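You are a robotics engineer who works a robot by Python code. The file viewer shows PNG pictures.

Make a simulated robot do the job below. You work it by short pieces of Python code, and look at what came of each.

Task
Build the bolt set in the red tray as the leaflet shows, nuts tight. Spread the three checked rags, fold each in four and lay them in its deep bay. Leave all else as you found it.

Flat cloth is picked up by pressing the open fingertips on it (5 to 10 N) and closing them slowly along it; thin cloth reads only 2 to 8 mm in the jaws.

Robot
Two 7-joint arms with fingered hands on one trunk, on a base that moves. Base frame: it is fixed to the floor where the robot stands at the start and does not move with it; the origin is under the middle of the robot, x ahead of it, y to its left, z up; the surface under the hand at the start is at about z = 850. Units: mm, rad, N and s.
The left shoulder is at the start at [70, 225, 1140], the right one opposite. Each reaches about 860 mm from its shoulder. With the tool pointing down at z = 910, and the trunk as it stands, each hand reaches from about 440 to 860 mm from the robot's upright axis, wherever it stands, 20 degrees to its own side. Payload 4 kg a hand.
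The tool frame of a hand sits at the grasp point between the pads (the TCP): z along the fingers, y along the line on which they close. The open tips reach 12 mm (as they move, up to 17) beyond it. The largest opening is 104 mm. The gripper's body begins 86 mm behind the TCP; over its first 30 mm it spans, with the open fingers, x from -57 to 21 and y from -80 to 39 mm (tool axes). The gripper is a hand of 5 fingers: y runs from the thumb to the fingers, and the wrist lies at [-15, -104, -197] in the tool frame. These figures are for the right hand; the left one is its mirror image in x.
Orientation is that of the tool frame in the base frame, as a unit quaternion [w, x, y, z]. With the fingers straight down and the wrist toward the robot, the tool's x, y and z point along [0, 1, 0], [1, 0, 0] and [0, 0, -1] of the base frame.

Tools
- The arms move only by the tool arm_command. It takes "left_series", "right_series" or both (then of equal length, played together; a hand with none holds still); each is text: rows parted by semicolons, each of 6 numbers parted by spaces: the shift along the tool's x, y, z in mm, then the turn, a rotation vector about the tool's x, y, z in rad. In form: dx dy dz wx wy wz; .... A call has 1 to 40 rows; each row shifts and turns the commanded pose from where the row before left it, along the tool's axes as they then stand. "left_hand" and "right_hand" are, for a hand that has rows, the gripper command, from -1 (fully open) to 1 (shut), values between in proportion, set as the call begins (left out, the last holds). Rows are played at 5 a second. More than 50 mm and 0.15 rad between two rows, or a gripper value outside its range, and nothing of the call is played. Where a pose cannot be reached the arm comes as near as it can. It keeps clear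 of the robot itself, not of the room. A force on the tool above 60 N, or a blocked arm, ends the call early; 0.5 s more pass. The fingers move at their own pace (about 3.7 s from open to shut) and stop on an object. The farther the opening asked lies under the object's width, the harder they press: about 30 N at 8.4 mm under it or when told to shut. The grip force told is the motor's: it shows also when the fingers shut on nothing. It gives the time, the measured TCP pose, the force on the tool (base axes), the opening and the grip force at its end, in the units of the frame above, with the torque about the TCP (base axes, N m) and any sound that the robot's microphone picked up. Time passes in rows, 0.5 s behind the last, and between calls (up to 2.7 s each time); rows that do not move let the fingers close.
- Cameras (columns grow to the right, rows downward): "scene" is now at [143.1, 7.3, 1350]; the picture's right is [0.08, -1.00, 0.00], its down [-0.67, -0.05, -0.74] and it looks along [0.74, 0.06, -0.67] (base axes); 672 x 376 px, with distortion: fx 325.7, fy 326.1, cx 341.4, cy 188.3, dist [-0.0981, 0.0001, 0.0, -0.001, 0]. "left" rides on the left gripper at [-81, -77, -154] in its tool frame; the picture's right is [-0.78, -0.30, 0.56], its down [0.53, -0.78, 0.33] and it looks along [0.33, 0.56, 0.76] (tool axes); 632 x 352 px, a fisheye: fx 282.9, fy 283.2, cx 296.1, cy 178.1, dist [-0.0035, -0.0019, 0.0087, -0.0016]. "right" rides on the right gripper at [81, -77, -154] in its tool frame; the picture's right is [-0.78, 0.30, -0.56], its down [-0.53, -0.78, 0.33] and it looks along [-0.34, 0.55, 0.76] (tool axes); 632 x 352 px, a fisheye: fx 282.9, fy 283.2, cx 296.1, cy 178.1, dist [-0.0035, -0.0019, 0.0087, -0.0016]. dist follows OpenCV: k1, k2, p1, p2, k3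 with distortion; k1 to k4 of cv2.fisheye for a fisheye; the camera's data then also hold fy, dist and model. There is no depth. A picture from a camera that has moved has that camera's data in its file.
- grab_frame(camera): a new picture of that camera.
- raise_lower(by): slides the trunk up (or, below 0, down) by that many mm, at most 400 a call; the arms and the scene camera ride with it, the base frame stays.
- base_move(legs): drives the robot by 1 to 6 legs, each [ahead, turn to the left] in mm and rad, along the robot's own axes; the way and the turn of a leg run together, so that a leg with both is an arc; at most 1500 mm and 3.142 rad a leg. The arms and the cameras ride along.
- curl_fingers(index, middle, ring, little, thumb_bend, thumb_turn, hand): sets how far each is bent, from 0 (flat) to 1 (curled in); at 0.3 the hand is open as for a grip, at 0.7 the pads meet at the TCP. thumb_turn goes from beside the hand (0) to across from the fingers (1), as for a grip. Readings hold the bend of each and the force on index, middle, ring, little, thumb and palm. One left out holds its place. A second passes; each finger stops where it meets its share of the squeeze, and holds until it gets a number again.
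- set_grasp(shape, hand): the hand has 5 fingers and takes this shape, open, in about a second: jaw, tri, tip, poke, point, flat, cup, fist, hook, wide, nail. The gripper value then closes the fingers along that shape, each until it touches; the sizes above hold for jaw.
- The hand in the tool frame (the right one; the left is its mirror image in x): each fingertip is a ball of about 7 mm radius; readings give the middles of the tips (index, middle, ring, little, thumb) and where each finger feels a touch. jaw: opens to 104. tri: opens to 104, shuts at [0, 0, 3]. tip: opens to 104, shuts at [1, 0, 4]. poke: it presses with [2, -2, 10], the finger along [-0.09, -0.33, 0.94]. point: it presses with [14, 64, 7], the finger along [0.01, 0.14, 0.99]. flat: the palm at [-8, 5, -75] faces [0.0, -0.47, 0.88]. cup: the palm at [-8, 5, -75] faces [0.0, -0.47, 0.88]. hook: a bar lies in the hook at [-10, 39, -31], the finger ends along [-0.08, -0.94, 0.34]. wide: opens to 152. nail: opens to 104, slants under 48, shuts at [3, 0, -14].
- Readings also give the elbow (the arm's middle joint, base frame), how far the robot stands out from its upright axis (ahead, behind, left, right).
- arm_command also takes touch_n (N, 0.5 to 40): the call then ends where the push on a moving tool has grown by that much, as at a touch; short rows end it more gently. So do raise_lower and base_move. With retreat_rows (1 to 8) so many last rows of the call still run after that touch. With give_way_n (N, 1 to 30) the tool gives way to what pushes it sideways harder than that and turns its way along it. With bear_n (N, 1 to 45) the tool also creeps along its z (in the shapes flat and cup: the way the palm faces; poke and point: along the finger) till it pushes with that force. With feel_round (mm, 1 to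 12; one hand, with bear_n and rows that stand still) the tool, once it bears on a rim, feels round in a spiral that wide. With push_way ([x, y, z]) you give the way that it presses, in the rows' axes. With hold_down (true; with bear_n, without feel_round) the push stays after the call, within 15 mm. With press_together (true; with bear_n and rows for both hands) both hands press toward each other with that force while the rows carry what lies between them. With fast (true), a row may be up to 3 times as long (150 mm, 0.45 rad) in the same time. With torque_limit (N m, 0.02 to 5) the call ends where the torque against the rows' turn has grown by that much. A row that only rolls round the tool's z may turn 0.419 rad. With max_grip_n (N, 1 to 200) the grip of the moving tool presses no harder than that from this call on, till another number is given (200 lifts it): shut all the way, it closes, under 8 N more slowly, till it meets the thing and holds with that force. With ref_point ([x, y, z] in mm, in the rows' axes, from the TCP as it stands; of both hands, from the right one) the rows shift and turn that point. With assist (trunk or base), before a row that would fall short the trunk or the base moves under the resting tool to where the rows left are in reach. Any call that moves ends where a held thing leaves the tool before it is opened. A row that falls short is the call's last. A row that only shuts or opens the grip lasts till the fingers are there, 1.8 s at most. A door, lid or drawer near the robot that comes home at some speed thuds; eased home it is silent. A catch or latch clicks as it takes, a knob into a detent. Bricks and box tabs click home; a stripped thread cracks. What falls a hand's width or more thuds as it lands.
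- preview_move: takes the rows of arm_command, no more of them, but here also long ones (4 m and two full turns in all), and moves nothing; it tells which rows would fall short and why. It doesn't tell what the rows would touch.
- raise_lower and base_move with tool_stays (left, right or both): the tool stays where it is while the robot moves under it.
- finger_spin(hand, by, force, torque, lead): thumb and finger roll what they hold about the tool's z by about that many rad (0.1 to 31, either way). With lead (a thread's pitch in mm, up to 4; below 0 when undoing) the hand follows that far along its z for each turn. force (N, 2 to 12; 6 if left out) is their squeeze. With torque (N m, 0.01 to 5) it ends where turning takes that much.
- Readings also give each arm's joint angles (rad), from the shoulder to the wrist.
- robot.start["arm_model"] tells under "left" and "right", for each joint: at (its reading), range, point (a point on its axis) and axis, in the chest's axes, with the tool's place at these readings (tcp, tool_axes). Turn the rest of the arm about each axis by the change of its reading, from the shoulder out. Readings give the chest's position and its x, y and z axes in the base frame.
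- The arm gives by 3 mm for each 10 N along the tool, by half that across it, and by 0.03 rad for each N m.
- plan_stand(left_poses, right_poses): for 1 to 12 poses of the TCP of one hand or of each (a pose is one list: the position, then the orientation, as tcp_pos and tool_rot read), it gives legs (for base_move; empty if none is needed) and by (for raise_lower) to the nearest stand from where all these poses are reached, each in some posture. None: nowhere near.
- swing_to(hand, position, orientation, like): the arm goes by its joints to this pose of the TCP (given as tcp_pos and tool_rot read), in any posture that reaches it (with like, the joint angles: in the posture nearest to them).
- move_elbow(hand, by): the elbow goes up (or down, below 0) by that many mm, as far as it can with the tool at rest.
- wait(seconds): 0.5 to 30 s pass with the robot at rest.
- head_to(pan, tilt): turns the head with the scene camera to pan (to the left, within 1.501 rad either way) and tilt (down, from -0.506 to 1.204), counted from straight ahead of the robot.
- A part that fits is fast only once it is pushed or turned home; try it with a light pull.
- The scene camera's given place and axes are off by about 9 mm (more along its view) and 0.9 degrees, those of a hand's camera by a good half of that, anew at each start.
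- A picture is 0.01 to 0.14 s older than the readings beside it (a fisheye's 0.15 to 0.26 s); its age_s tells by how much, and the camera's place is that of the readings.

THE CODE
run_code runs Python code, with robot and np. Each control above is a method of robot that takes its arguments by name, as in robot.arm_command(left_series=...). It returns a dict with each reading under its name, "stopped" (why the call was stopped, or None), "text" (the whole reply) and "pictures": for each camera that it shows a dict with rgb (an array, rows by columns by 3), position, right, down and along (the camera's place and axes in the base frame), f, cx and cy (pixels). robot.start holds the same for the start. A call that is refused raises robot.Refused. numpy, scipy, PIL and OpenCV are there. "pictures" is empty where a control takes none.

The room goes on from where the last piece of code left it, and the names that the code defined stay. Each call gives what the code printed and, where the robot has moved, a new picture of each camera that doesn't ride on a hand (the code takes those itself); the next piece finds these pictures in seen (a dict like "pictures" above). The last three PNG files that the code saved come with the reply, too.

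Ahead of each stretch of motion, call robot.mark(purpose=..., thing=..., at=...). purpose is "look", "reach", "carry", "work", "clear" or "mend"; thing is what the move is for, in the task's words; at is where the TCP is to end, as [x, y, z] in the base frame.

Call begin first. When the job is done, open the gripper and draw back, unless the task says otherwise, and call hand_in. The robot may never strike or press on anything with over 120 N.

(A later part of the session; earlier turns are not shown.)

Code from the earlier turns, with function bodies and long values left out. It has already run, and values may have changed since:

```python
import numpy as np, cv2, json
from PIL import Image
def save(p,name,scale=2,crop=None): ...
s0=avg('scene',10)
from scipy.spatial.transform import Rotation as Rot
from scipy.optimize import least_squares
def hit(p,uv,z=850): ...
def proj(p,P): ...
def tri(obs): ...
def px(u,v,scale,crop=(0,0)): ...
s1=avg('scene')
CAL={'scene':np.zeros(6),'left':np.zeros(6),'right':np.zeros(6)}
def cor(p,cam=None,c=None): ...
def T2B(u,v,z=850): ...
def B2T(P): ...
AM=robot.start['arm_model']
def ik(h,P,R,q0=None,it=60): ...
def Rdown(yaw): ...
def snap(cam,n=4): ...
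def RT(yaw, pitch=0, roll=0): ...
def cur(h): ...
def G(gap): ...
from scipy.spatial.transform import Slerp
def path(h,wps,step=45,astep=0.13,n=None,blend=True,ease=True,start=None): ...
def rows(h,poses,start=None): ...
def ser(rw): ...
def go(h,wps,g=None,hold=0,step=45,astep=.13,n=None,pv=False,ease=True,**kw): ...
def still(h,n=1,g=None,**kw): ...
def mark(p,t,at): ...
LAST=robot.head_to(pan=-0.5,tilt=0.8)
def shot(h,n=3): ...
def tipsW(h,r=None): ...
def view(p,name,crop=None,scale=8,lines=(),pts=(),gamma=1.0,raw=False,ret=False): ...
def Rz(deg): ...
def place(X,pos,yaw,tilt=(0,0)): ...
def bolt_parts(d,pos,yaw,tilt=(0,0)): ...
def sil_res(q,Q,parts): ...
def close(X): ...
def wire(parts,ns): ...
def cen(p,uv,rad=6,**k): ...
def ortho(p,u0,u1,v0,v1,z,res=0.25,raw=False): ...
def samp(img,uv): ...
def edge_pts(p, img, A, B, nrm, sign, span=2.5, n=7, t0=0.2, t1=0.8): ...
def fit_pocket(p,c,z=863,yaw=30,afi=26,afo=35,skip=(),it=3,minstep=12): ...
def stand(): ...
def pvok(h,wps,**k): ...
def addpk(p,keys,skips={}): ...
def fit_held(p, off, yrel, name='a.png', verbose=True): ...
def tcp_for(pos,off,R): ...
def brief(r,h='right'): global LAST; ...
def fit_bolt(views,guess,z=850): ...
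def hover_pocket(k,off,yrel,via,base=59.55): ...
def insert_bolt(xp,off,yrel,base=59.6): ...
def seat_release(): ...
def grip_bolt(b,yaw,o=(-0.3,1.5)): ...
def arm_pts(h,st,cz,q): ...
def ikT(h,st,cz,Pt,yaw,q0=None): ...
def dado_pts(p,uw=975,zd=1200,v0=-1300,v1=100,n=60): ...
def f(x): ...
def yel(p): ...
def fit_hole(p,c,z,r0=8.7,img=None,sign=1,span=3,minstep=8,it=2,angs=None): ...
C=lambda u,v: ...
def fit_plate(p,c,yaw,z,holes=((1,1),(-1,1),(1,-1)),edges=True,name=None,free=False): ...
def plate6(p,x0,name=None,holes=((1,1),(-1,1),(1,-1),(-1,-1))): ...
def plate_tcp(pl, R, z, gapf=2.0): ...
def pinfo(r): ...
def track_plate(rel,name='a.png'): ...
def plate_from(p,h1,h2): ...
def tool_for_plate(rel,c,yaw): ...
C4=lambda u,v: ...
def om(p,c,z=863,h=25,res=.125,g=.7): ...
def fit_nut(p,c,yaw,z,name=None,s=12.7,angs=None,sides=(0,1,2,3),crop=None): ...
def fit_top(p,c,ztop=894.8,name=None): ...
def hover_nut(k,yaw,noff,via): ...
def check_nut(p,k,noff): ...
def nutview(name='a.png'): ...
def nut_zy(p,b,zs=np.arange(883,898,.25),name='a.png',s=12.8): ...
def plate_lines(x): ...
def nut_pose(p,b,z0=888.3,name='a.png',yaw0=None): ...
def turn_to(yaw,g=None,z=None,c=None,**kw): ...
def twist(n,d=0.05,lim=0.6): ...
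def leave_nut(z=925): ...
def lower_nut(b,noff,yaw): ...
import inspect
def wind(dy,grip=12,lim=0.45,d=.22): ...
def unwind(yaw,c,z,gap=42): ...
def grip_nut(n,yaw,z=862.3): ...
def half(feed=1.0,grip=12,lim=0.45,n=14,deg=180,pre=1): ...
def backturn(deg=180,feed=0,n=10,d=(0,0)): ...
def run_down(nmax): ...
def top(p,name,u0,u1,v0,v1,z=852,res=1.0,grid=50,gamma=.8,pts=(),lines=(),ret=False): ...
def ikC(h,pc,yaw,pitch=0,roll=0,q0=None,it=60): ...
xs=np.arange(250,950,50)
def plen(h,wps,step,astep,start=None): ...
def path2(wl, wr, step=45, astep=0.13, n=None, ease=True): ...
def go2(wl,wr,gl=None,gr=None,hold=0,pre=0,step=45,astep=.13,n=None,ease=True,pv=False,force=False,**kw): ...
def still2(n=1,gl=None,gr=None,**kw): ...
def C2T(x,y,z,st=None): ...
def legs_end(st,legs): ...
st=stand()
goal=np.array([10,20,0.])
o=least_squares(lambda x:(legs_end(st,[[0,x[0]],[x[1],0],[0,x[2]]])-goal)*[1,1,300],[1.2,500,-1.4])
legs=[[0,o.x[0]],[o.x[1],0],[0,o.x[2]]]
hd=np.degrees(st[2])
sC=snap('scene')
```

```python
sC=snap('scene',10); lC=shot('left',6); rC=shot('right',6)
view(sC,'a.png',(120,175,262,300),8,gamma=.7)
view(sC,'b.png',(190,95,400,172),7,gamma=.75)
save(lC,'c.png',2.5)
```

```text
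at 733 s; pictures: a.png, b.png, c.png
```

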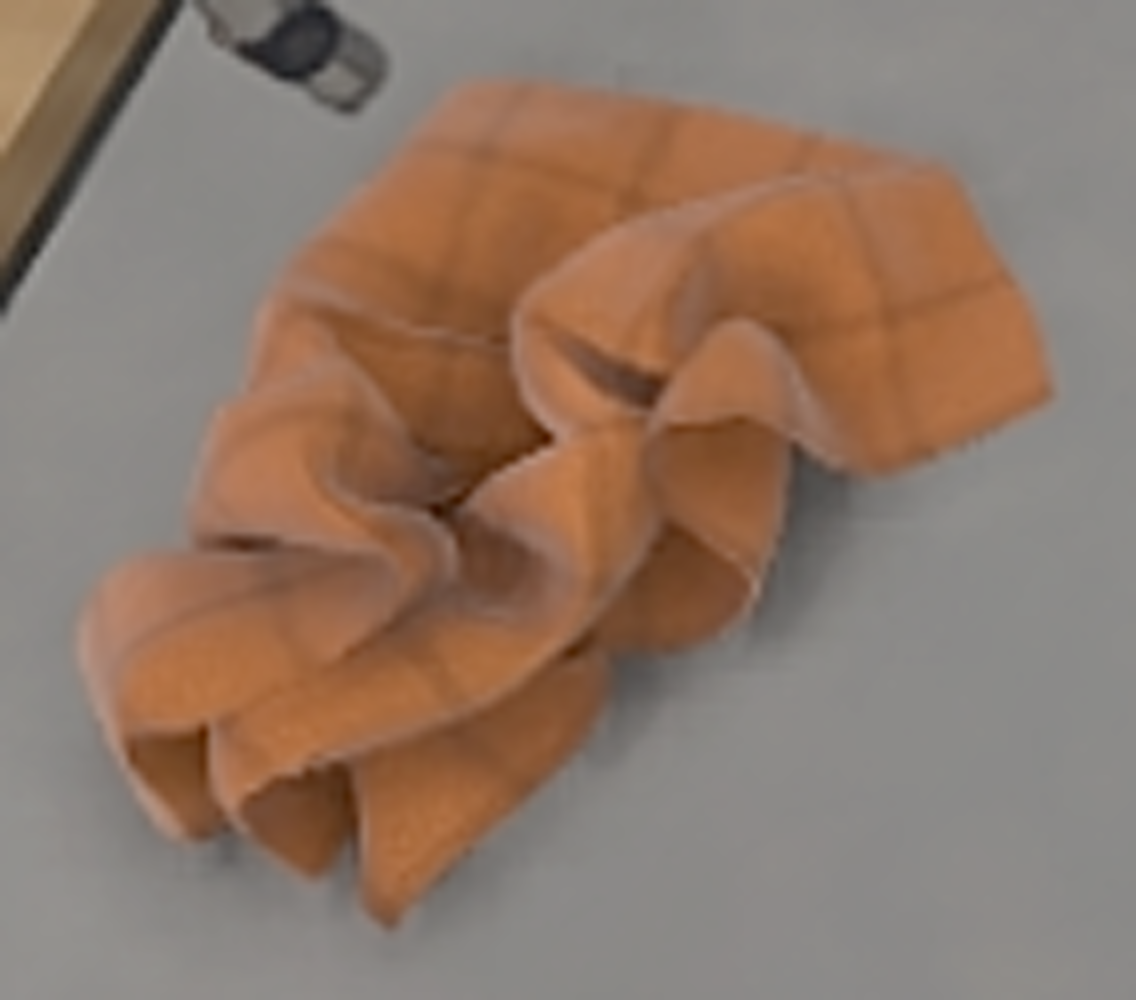

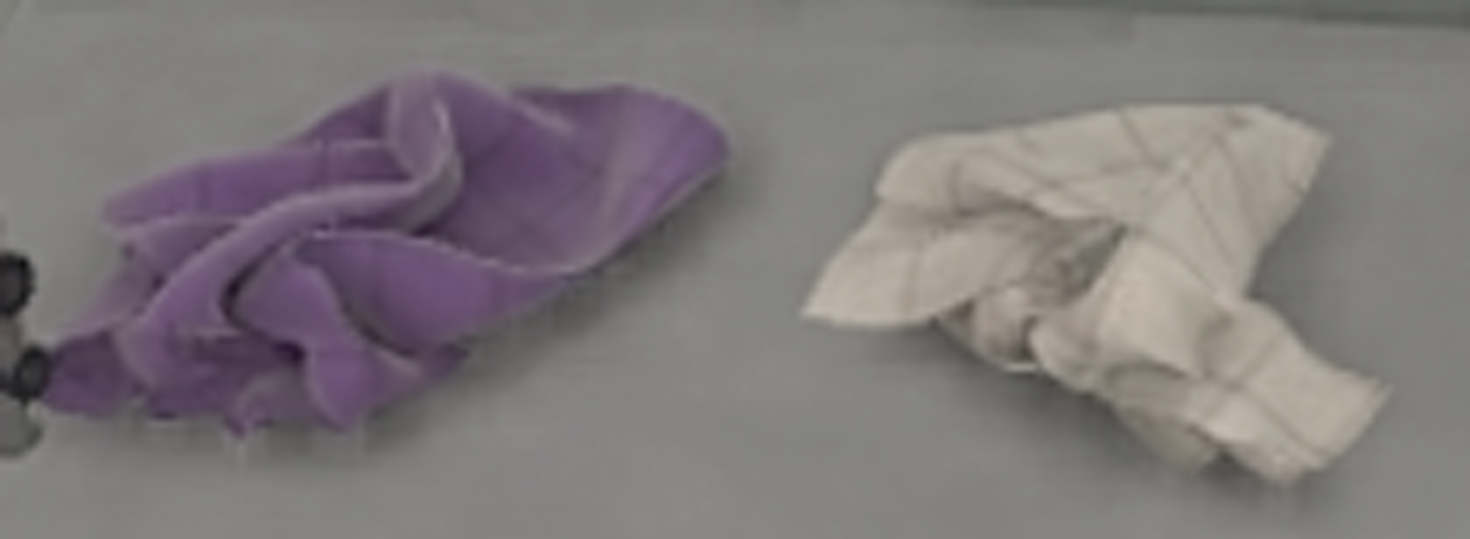

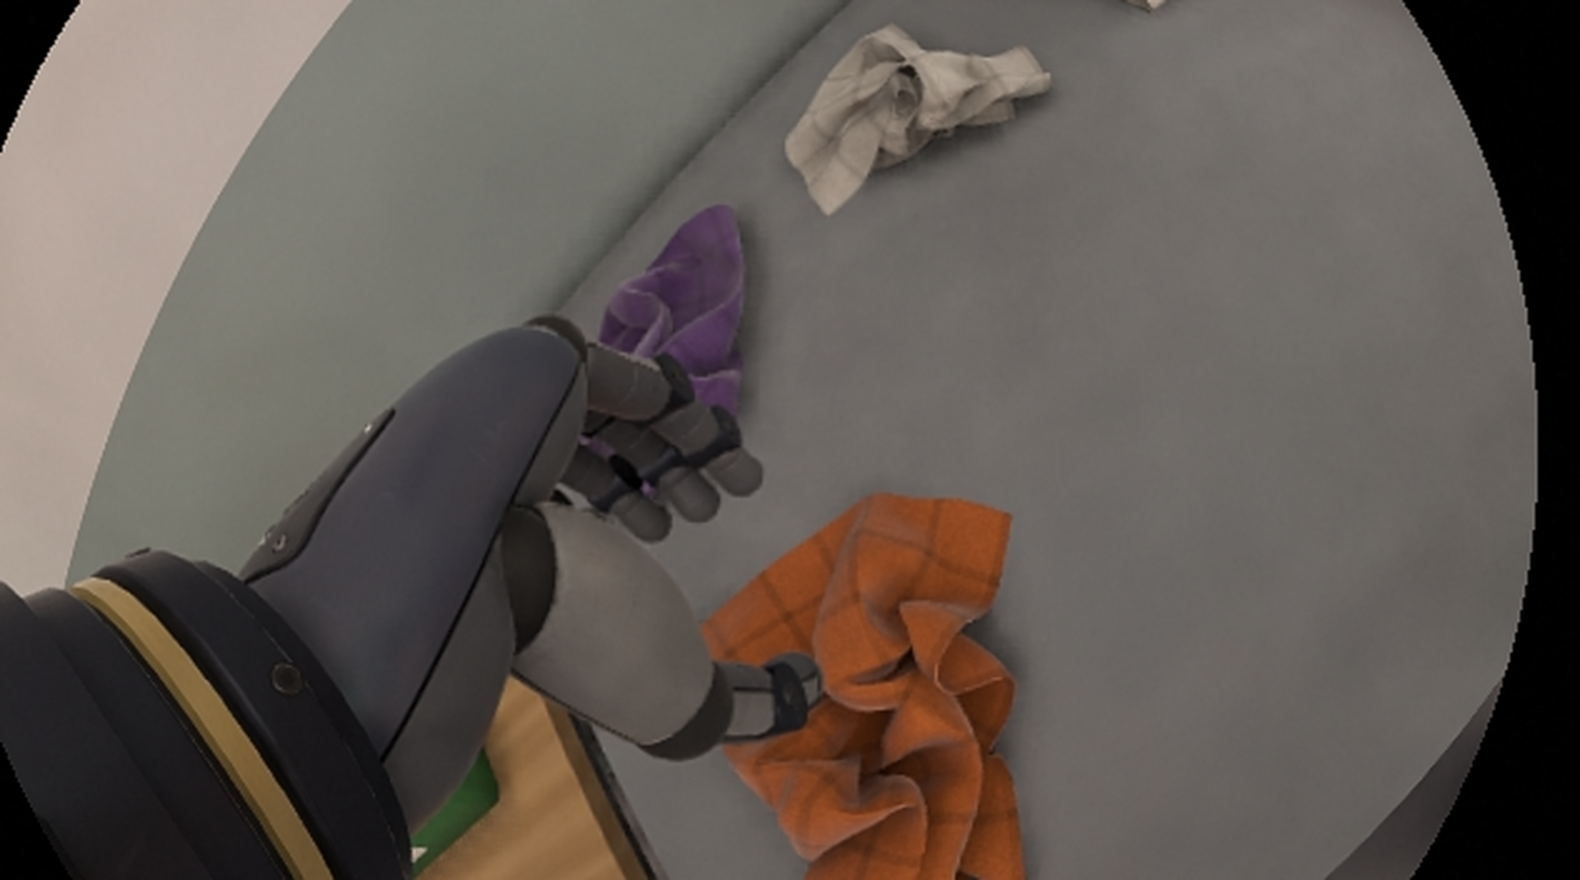

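```python
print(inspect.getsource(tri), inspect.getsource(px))
def zp(u,v,crop,scale): return np.array([crop[0]+(u+.5)/scale-.5,crop[1]+(v+.5)/scale-.5])
cr=(120,175,262,300)
for nm,a,b_ in [('A',(1054,397),(1011,515)),('A2',(875,475),(990,606)),('kink',(950,163),(872,493))]:
    ua=zp(*a,cr,8); ub=zp(*b_,(0,0),2.5)
    print(nm,B2T(hit(cor(sC),ua,853)),B2T(hit(cor(lC),ub,853)))
print('B',B2T(hit(cor(sC),zp(390,928,cr,8),853)))
print(CAL)
```

```text
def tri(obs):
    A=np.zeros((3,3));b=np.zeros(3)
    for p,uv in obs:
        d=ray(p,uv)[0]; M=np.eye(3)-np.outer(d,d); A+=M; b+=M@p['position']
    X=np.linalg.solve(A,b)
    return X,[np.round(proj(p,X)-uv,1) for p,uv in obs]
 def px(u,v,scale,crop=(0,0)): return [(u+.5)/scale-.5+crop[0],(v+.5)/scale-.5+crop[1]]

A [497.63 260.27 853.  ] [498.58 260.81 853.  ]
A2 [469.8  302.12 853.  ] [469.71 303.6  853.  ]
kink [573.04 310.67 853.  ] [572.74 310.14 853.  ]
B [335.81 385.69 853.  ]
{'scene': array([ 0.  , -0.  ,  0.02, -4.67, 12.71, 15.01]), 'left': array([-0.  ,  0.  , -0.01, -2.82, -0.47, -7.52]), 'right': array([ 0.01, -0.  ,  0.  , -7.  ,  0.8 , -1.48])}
at 733 s; pictures: none, as the robot has not moved
```

```python
def dirv(a): return np.array([np.cos(np.radians(a)),np.sin(np.radians(a)),0])
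A=np.array([498,260.5,0]); g=A+36*dirv(79); R=RT(75)
wr=[((470,0,1010),RT(50)),((g[0],g[1]-40,935),R),((g[0],g[1],895),R)]
wl=[((420,420,1070),RT(-15)),((390,480,1060),RT(-15)),((385,490,1055),RT(-15))]
mark('reach','orange checked rag',(g[0],g[1],863))
go2(wl,wr,gr=G(30),hold=1,step=45)
p=shot('right'); save(p,'a.png',2.5); top(p,'b.png',380,640,180,440,z=853,res=.3,grid=20,pts=B2T(tipsW('right'))); print(B2T(tipsW('right')))
```

```text
t 736.1 | l T[ 385.2  489.9 1054.7] y-15.0 F[-0.2 -1.1  1.1] gap 49.5 gf 0.0 | r T[505.4 295.6 894.1] y75.0 F[0.5 2.1 0.5] gap 29.9 gf 0.1 left joints allow a turn about the tool's z of: [3.142, -1.92] right joints allow a turn about the tool's z of: [0.524, 0.0]
[[505.21 318.49 890.28]
 [522.15 314.07 889.32]
 [538.18 310.19 894.05]
 [553.85 308.49 905.98]
 [499.87 273.75 890.9 ]]
at 736 s; pictures: scene, a.png, b.png
```

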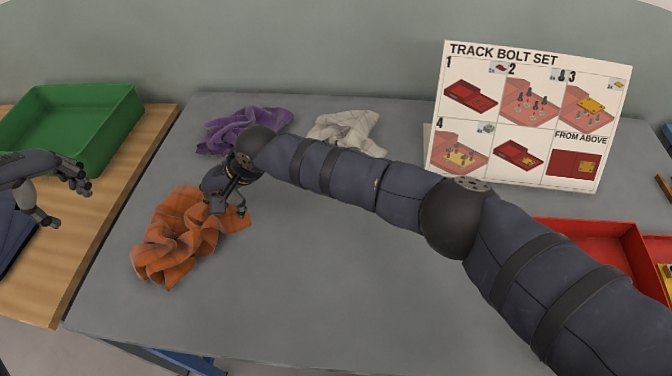

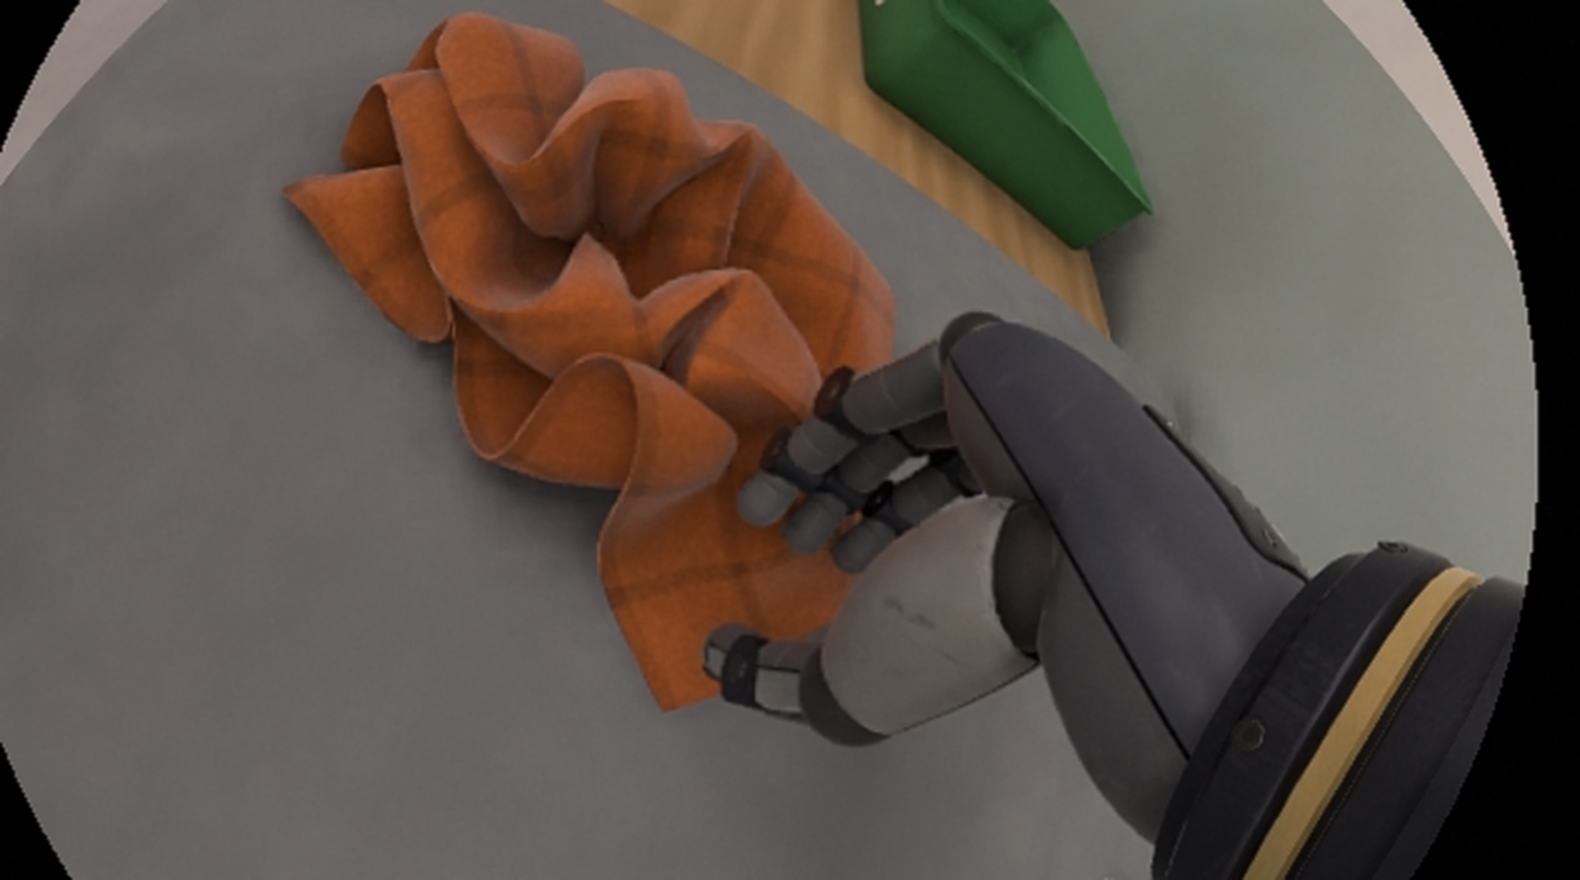

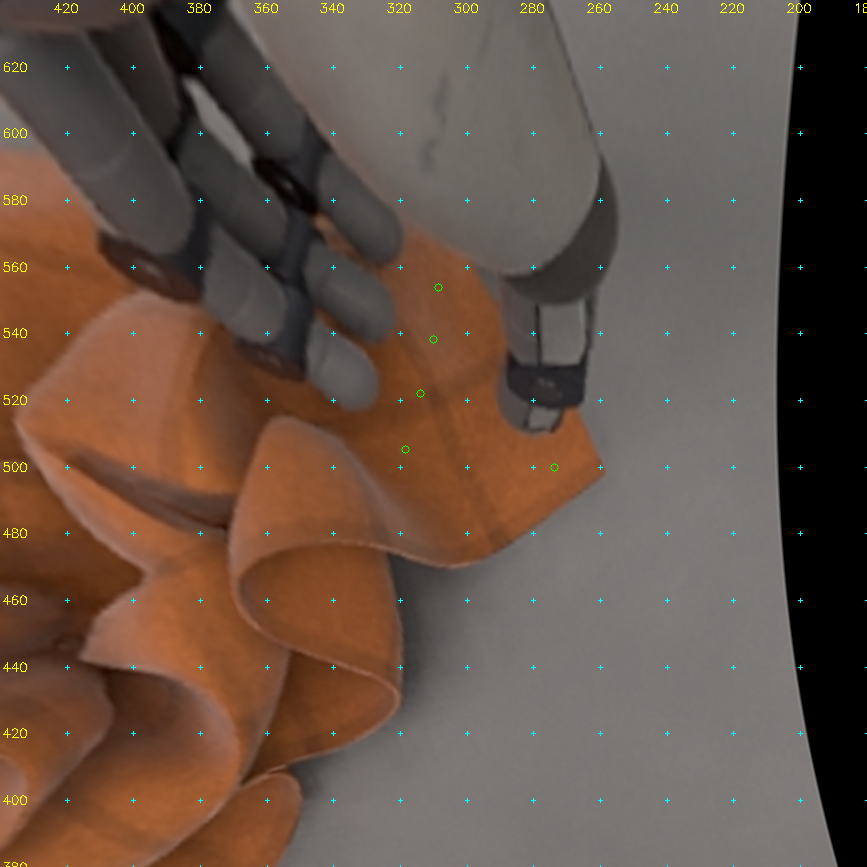

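```python
def info(r,h):
    print('  ',h,[r[h+'_fingertips'][i] for i in (0,1,4)],r[h+'_finger forces'],r.get(h+'_mean force'))
r=go('right',[((g[0],g[1],872),R)],step=25)
r=go('right',[((g[0],g[1],856),R)],step=4,ease=False,touch_n=6); info(r,'right')
r=still('right',7,g=1,bear_n=6,max_grip_n=25); info(r,'right')
p=shot('right'); view(p,'a.png',(200,150,400,320),5,gamma=.7)
```

```text
t 737.4 | r T[505.4 296.2 871.6] y74.9 F[-0.5  1.7  1.8] gap 29.9 gf 0.0 right joints allow a turn about the tool's z of: [0.349, 0.0]
t 737.7 | r T[505.1 296.7 871.6] y74.9 F[-0.8  1.6  1.7] gap 29.9 gf 0.1 right hand out of reach, approached as far as the arm can: row 1 (row 1: the arm would meet the robot's body; short by 4.0 mm and 0.0 rad) right joints allow a turn about the tool's z of: [0.349, 0.0]
   right [[6.1, 22.1, 3.8], [-11.4, 22.2, 4.8], [-0.3, -22.5, 3.2]] [0.1, 0.1, 0.1, 0.1, 0.1, 0.0] None
t 740.6 | r T[504.3 296.3 865.6] y74.9 F[1.7 2.5 1. ] gap 0.0 gf 3.2 right hand out of reach, approached as far as the arm can: row 7 (row 7: the arm would meet the robot's body; short by 0.0 mm and 0.0 rad) right joints allow a turn about the tool's z of: [0.0, 0.0]
   right [[5.6, 1.3, 3.6], [-10.5, 2.3, 2.5], [-1.5, -7.1, 3.0]] [0.0, 0.1, 0.1, 0.0, 0.0, 0.1] [0.47, 1.62, 1.22]
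at 741 s; pictures: scene, a.png
```

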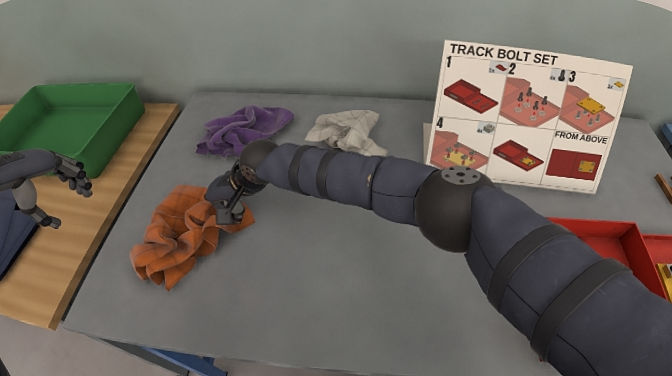

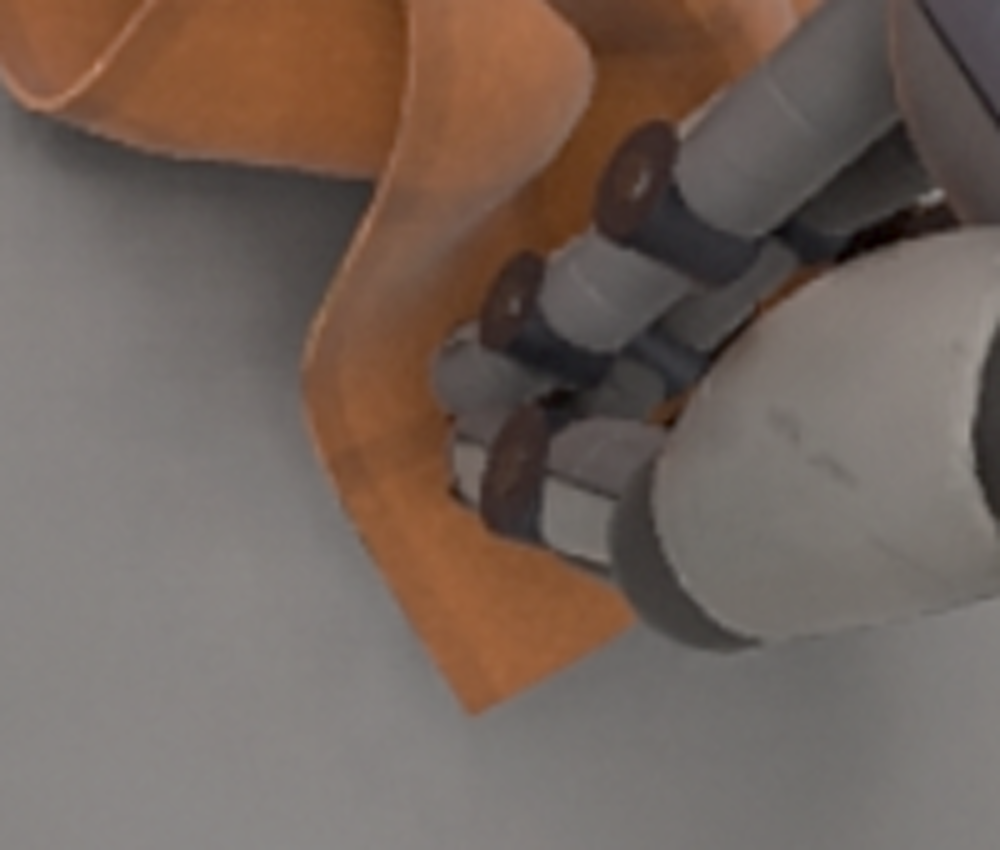

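```python
print(LAST['right_joint angles'],B2T(LAST['right_elbow']),LAST['chest position'])
for yw in (70,65,60,50,40):
    for pit in (0,):
        w=[((g[0],g[1],875),RT(yw,pit)),((g[0],g[1],852),RT(yw,pit))]
        print(yw,pit,robot.preview_move(right_series=ser(rows('right',path('right',w,step=6))))['text'].split('\nright fingertips')[0])
```

```text
[1.18, -0.347, -1.705, 0.777, 1.431, -0.677, -0.204] [ 359.56  -77.05 1146.  ] [1.1, 22.0, 1264.5]
70 0 every row is in reach
65 0 every row is in reach
60 0 every row is in reach
50 0 right hand would fall short: row 8 (row 8: the arm would meet the robot's body; short by 4.0 mm and 0.0 rad; the last pose is in reach with the trunk moved by -50.0 mm; with assist the robot looks for a place from which the rows are in reach)
40 0 right hand would fall short: row 6, 7, 8, 9 (row 6: the arm would meet the robot's body; short by 3.0 mm and 0.052 rad; the last pose is in reach with the trunk moved by -50.0 mm; with assist the robot looks for a place from which the rows are in reach)
at 741 s; pictures: scene
```

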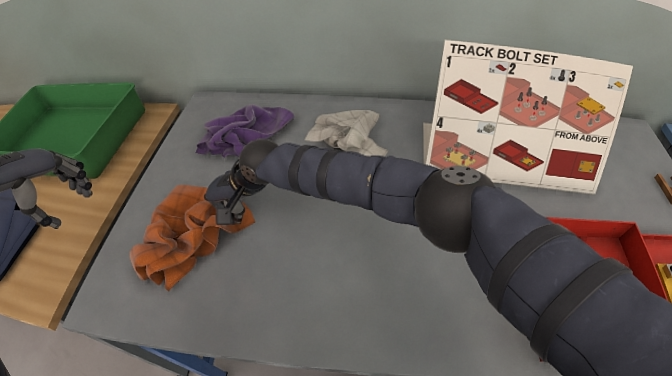

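```python
R=RT(65); g=A+36*dirv(76)
mark('mend','orange checked rag',(g[0],g[1],863))
r=go('right',[((g[0],g[1],873),R)],g=G(30),n=3,hold=2)
w=[((g[0],g[1],856),R)]; assert pvok('right',w,step=4,ease=False)
r=go('right',w,step=4,ease=False,touch_n=6); info(r,'right')
if r['stopped'] and 'force' in r['stopped']:
    r=still('right',6,g=1,bear_n=6,max_grip_n=25); info(r,'right')
p=shot('right'); view(p,'a.png',(200,150,400,320),5,gamma=.7)
```

```text
t 742.1 | r T[507.2 295.2 873.3] y65.0 F[ 0.2  1.  -0.2] gap 28.4 gf 0.0 right joints allow a turn about the tool's z of: [0.175, 0.0]
t 743.6 | r T[507.  295.7 863.4] y65.0 F[1.6 2.2 2.1] gap 28.7 gf 0.0 right joints allow a turn about the tool's z of: [0.175, 0.0] stopped in row 5 (right hand): the force on the tool changed by as much as was asked; the commanded pose now lies on the row's line, as far along as the tool got
   right [[6.2, 22.2, 4.0], [-11.4, 22.4, 4.6], [-0.6, -23.5, 3.0]] [0.1, 0.0, 0.1, 0.0, 0.0, 0.0] None
t 746.5 | r T[506.1 295.7 863.7] y65.0 F[-0.5  0.6  5.6] gap 0.0 gf 25.3 right joints allow a turn about the tool's z of: [0.175, 0.0]
   right [[6.8, 0.3, 3.1], [-13.2, 2.0, 5.4], [-2.1, -1.4, 2.0]] [0.0, 0.1, 0.0, 0.0, 0.1, 0.0] [-0.37, 0.62, 5.57]
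at 747 s; pictures: scene, a.png
```

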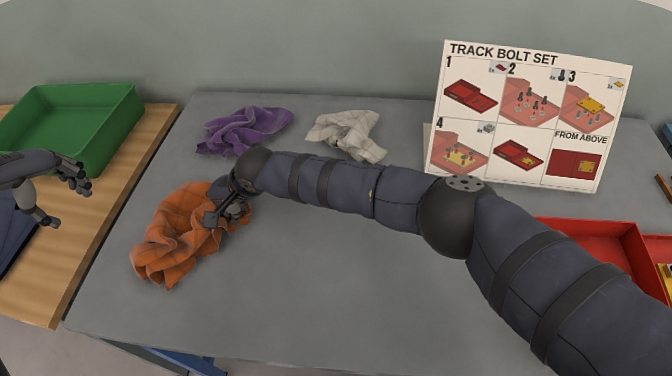

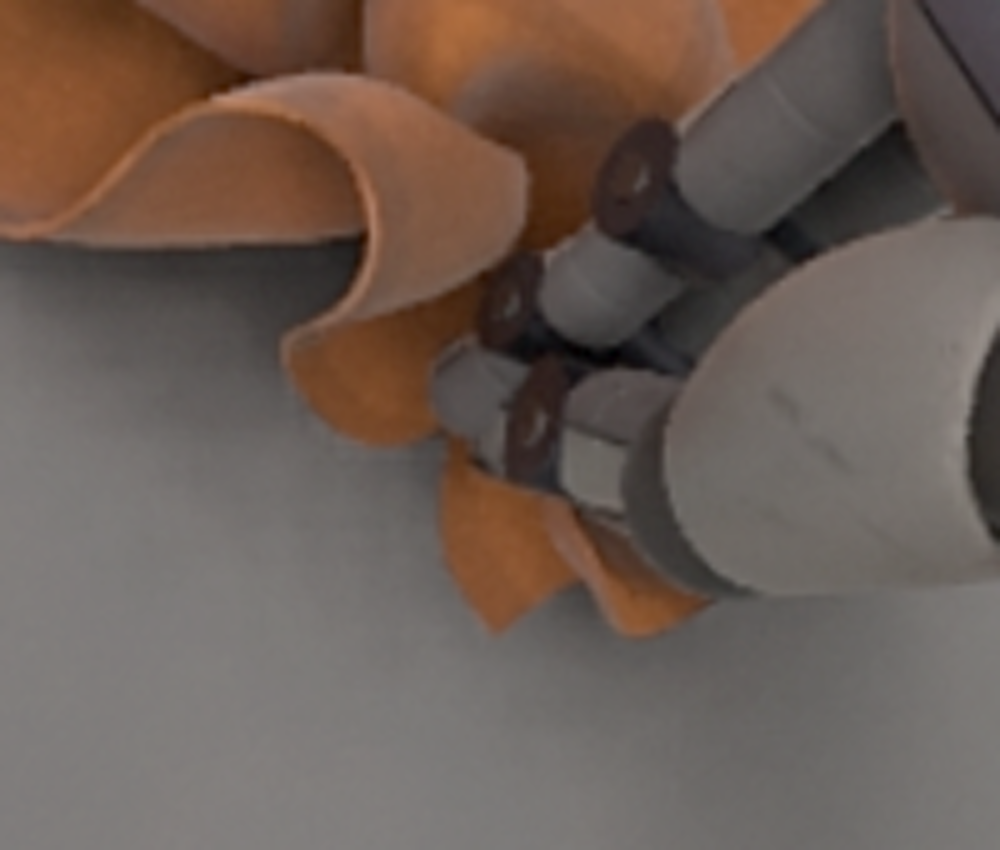

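```python
w=[((508,285,900),RT(62)),((520,90,940),RT(50))]; assert pvok('right',w,step=25)
mark('work','orange checked rag',(520,90,940))
r=go('right',w,step=25,hold=2); info(r,'right')
s=snap('scene',6); p=shot('right'); save(p,'a.png',2); top(s,'b.png',250,750,-100,550,z=855,res=.6)
```

```text
t 749.3 | r T[520.4  89.5 937.9] y49.8 F[-0.7  3.3  0.3] gap 0.0 gf 24.9 right joints allow a turn about the tool's z of: [2.443, -2.094]
   right [[6.8, 0.3, 3.1], [-13.2, 2.0, 5.4], [-2.3, -1.1, 2.3]] [0.0, 0.1, 0.0, 0.0, 0.0, 0.1] [-0.68, 3.0, 0.31]
at 749 s; pictures: scene, a.png, b.png
```

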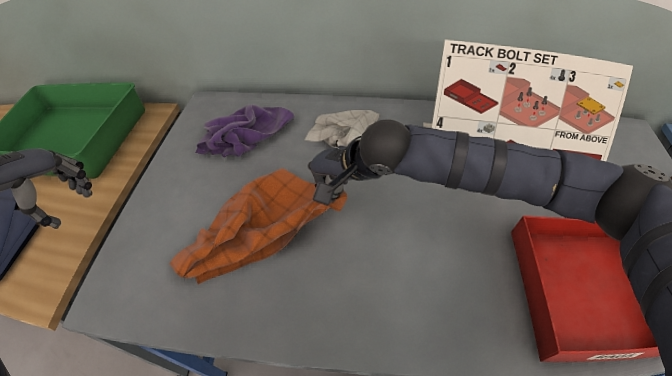

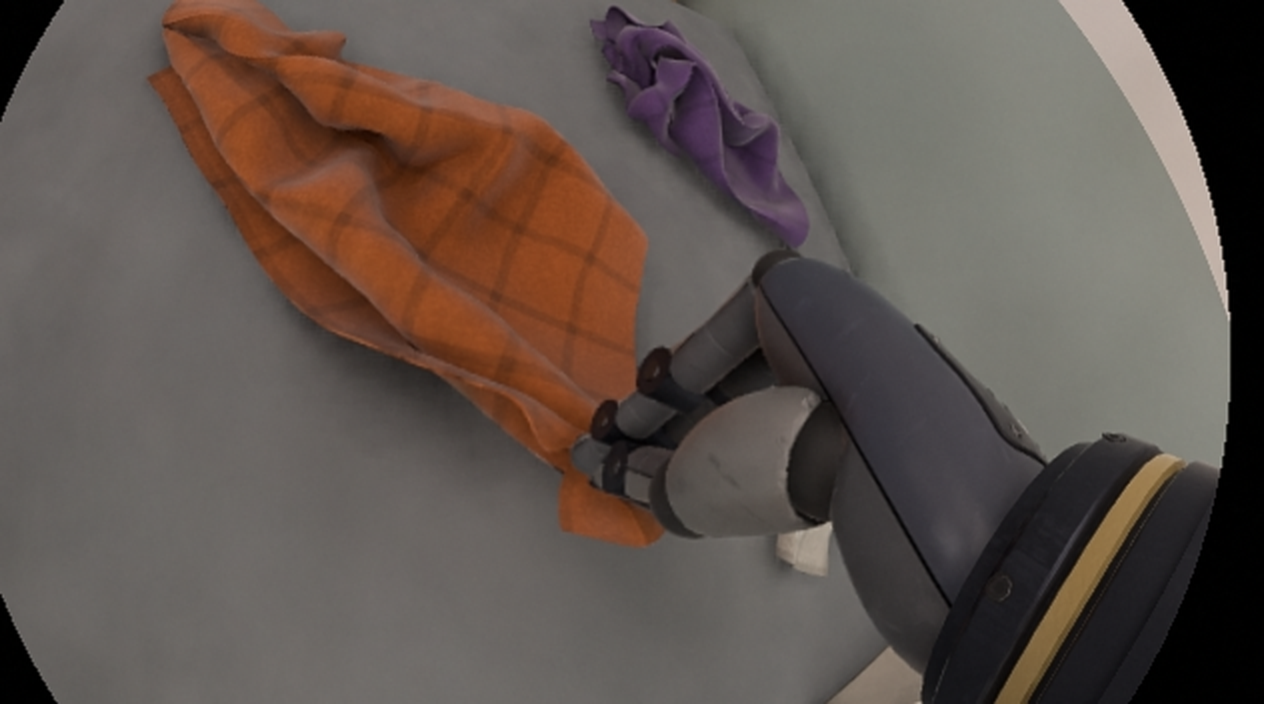

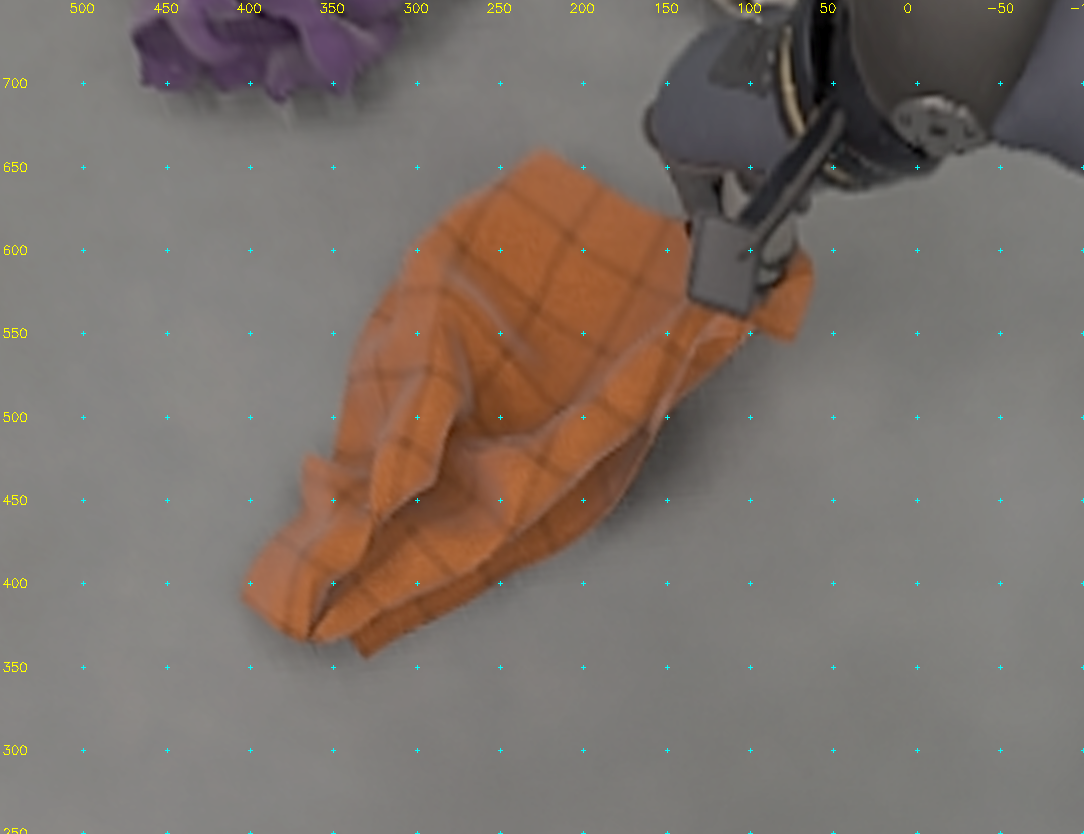

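```python
w=[((372,370,960),RT(-15)),((368,325,915),RT(-15))]; assert pvok('left',w+[((368,325,856),RT(-15))])
mark('reach','orange checked rag',(368,325,863))
r=go('left',w,g=G(26),hold=1,step=40)
p=shot('left',5); save(p,'a.png',2.5); top(p,'b.png',300,520,200,440,z=853,res=.25,grid=20,pts=B2T(tipsW('left')))
```

```text
t 751.4 | l T[368.1 325.2 915.2] y-15.0 F[0.6 0.5 0.7] gap 26.2 gf 0.1 left joints allow a turn about the tool's z of: [0.175, -1.92]
at 751 s; pictures: scene, a.png, b.png
```

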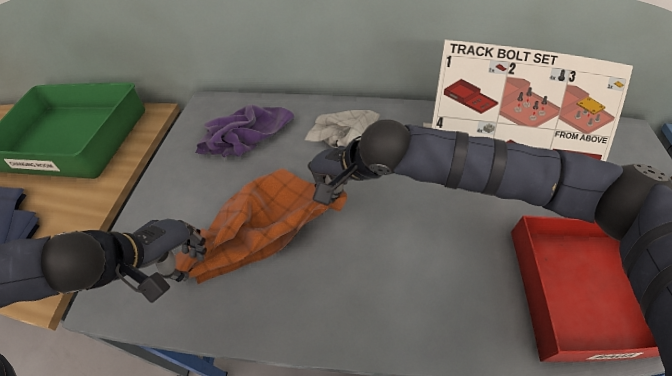

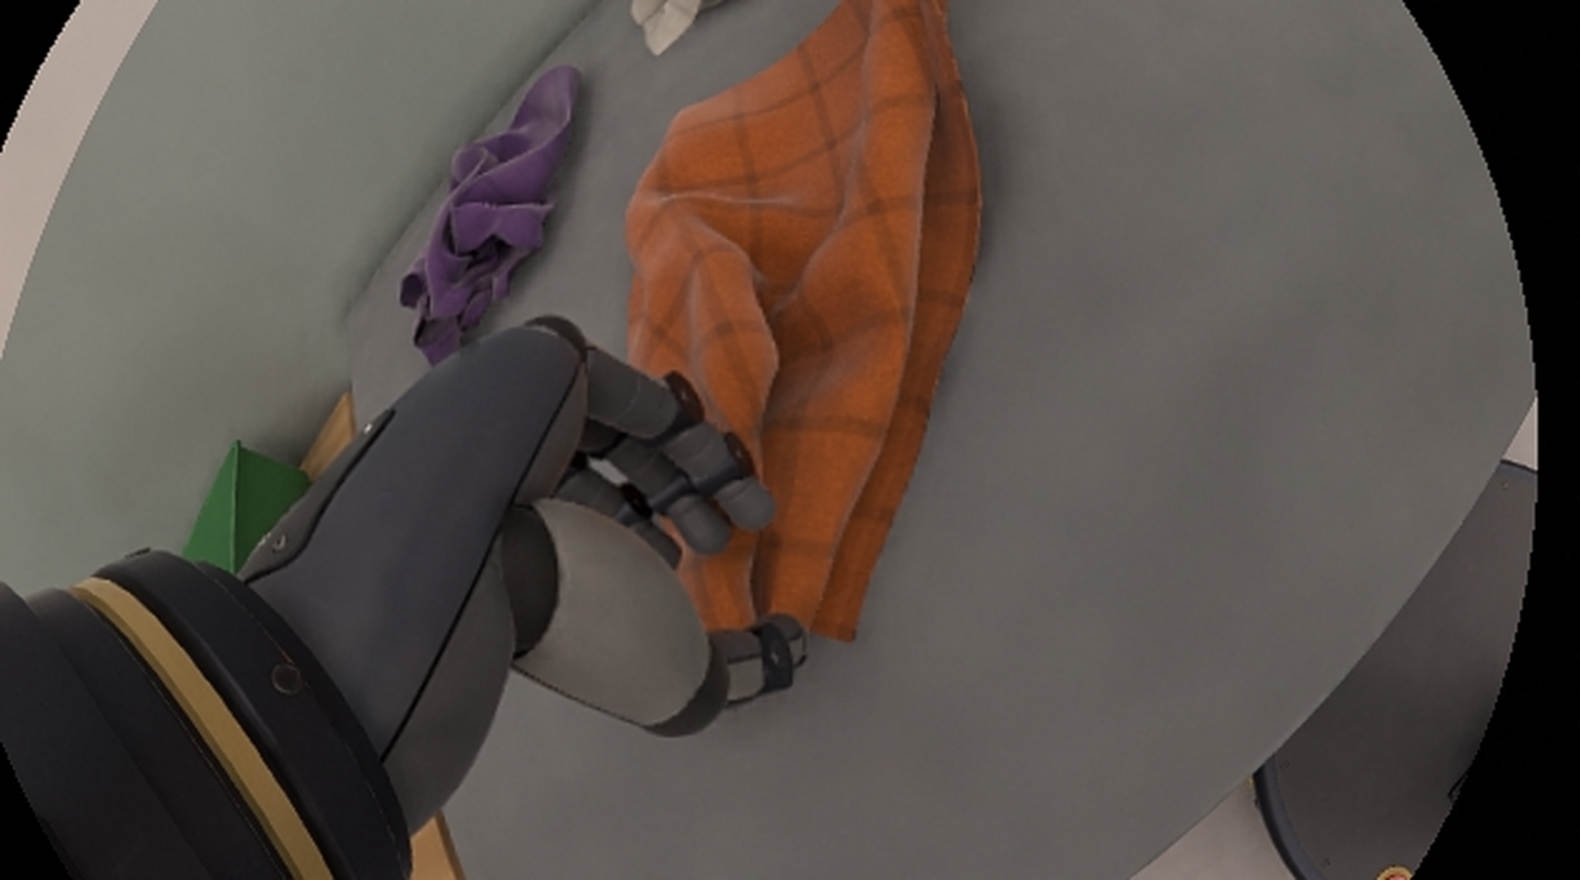

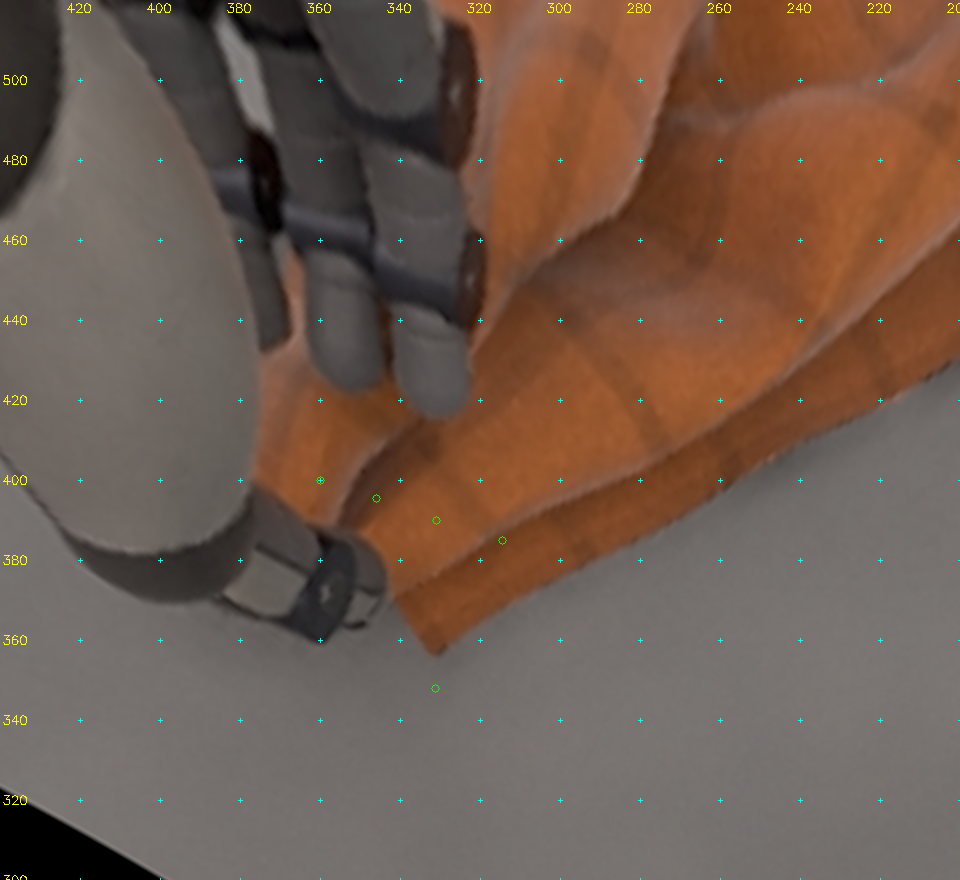

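```python
p=shot('right',8); view(p,'a.png',(255,185,355,285),10,gamma=.65)
pl=shot('left',8); s=snap('scene',8)
view(s,'b.png',(295,170,365,225),14,gamma=.7)
print(proj(cor(pl),cur('right')[0]))
view(pl,'c.png',(280,170,390,275),9,gamma=.65)
```

```text
[367.23 -43.12]
at 751 s; pictures: a.png, b.png, c.png
```

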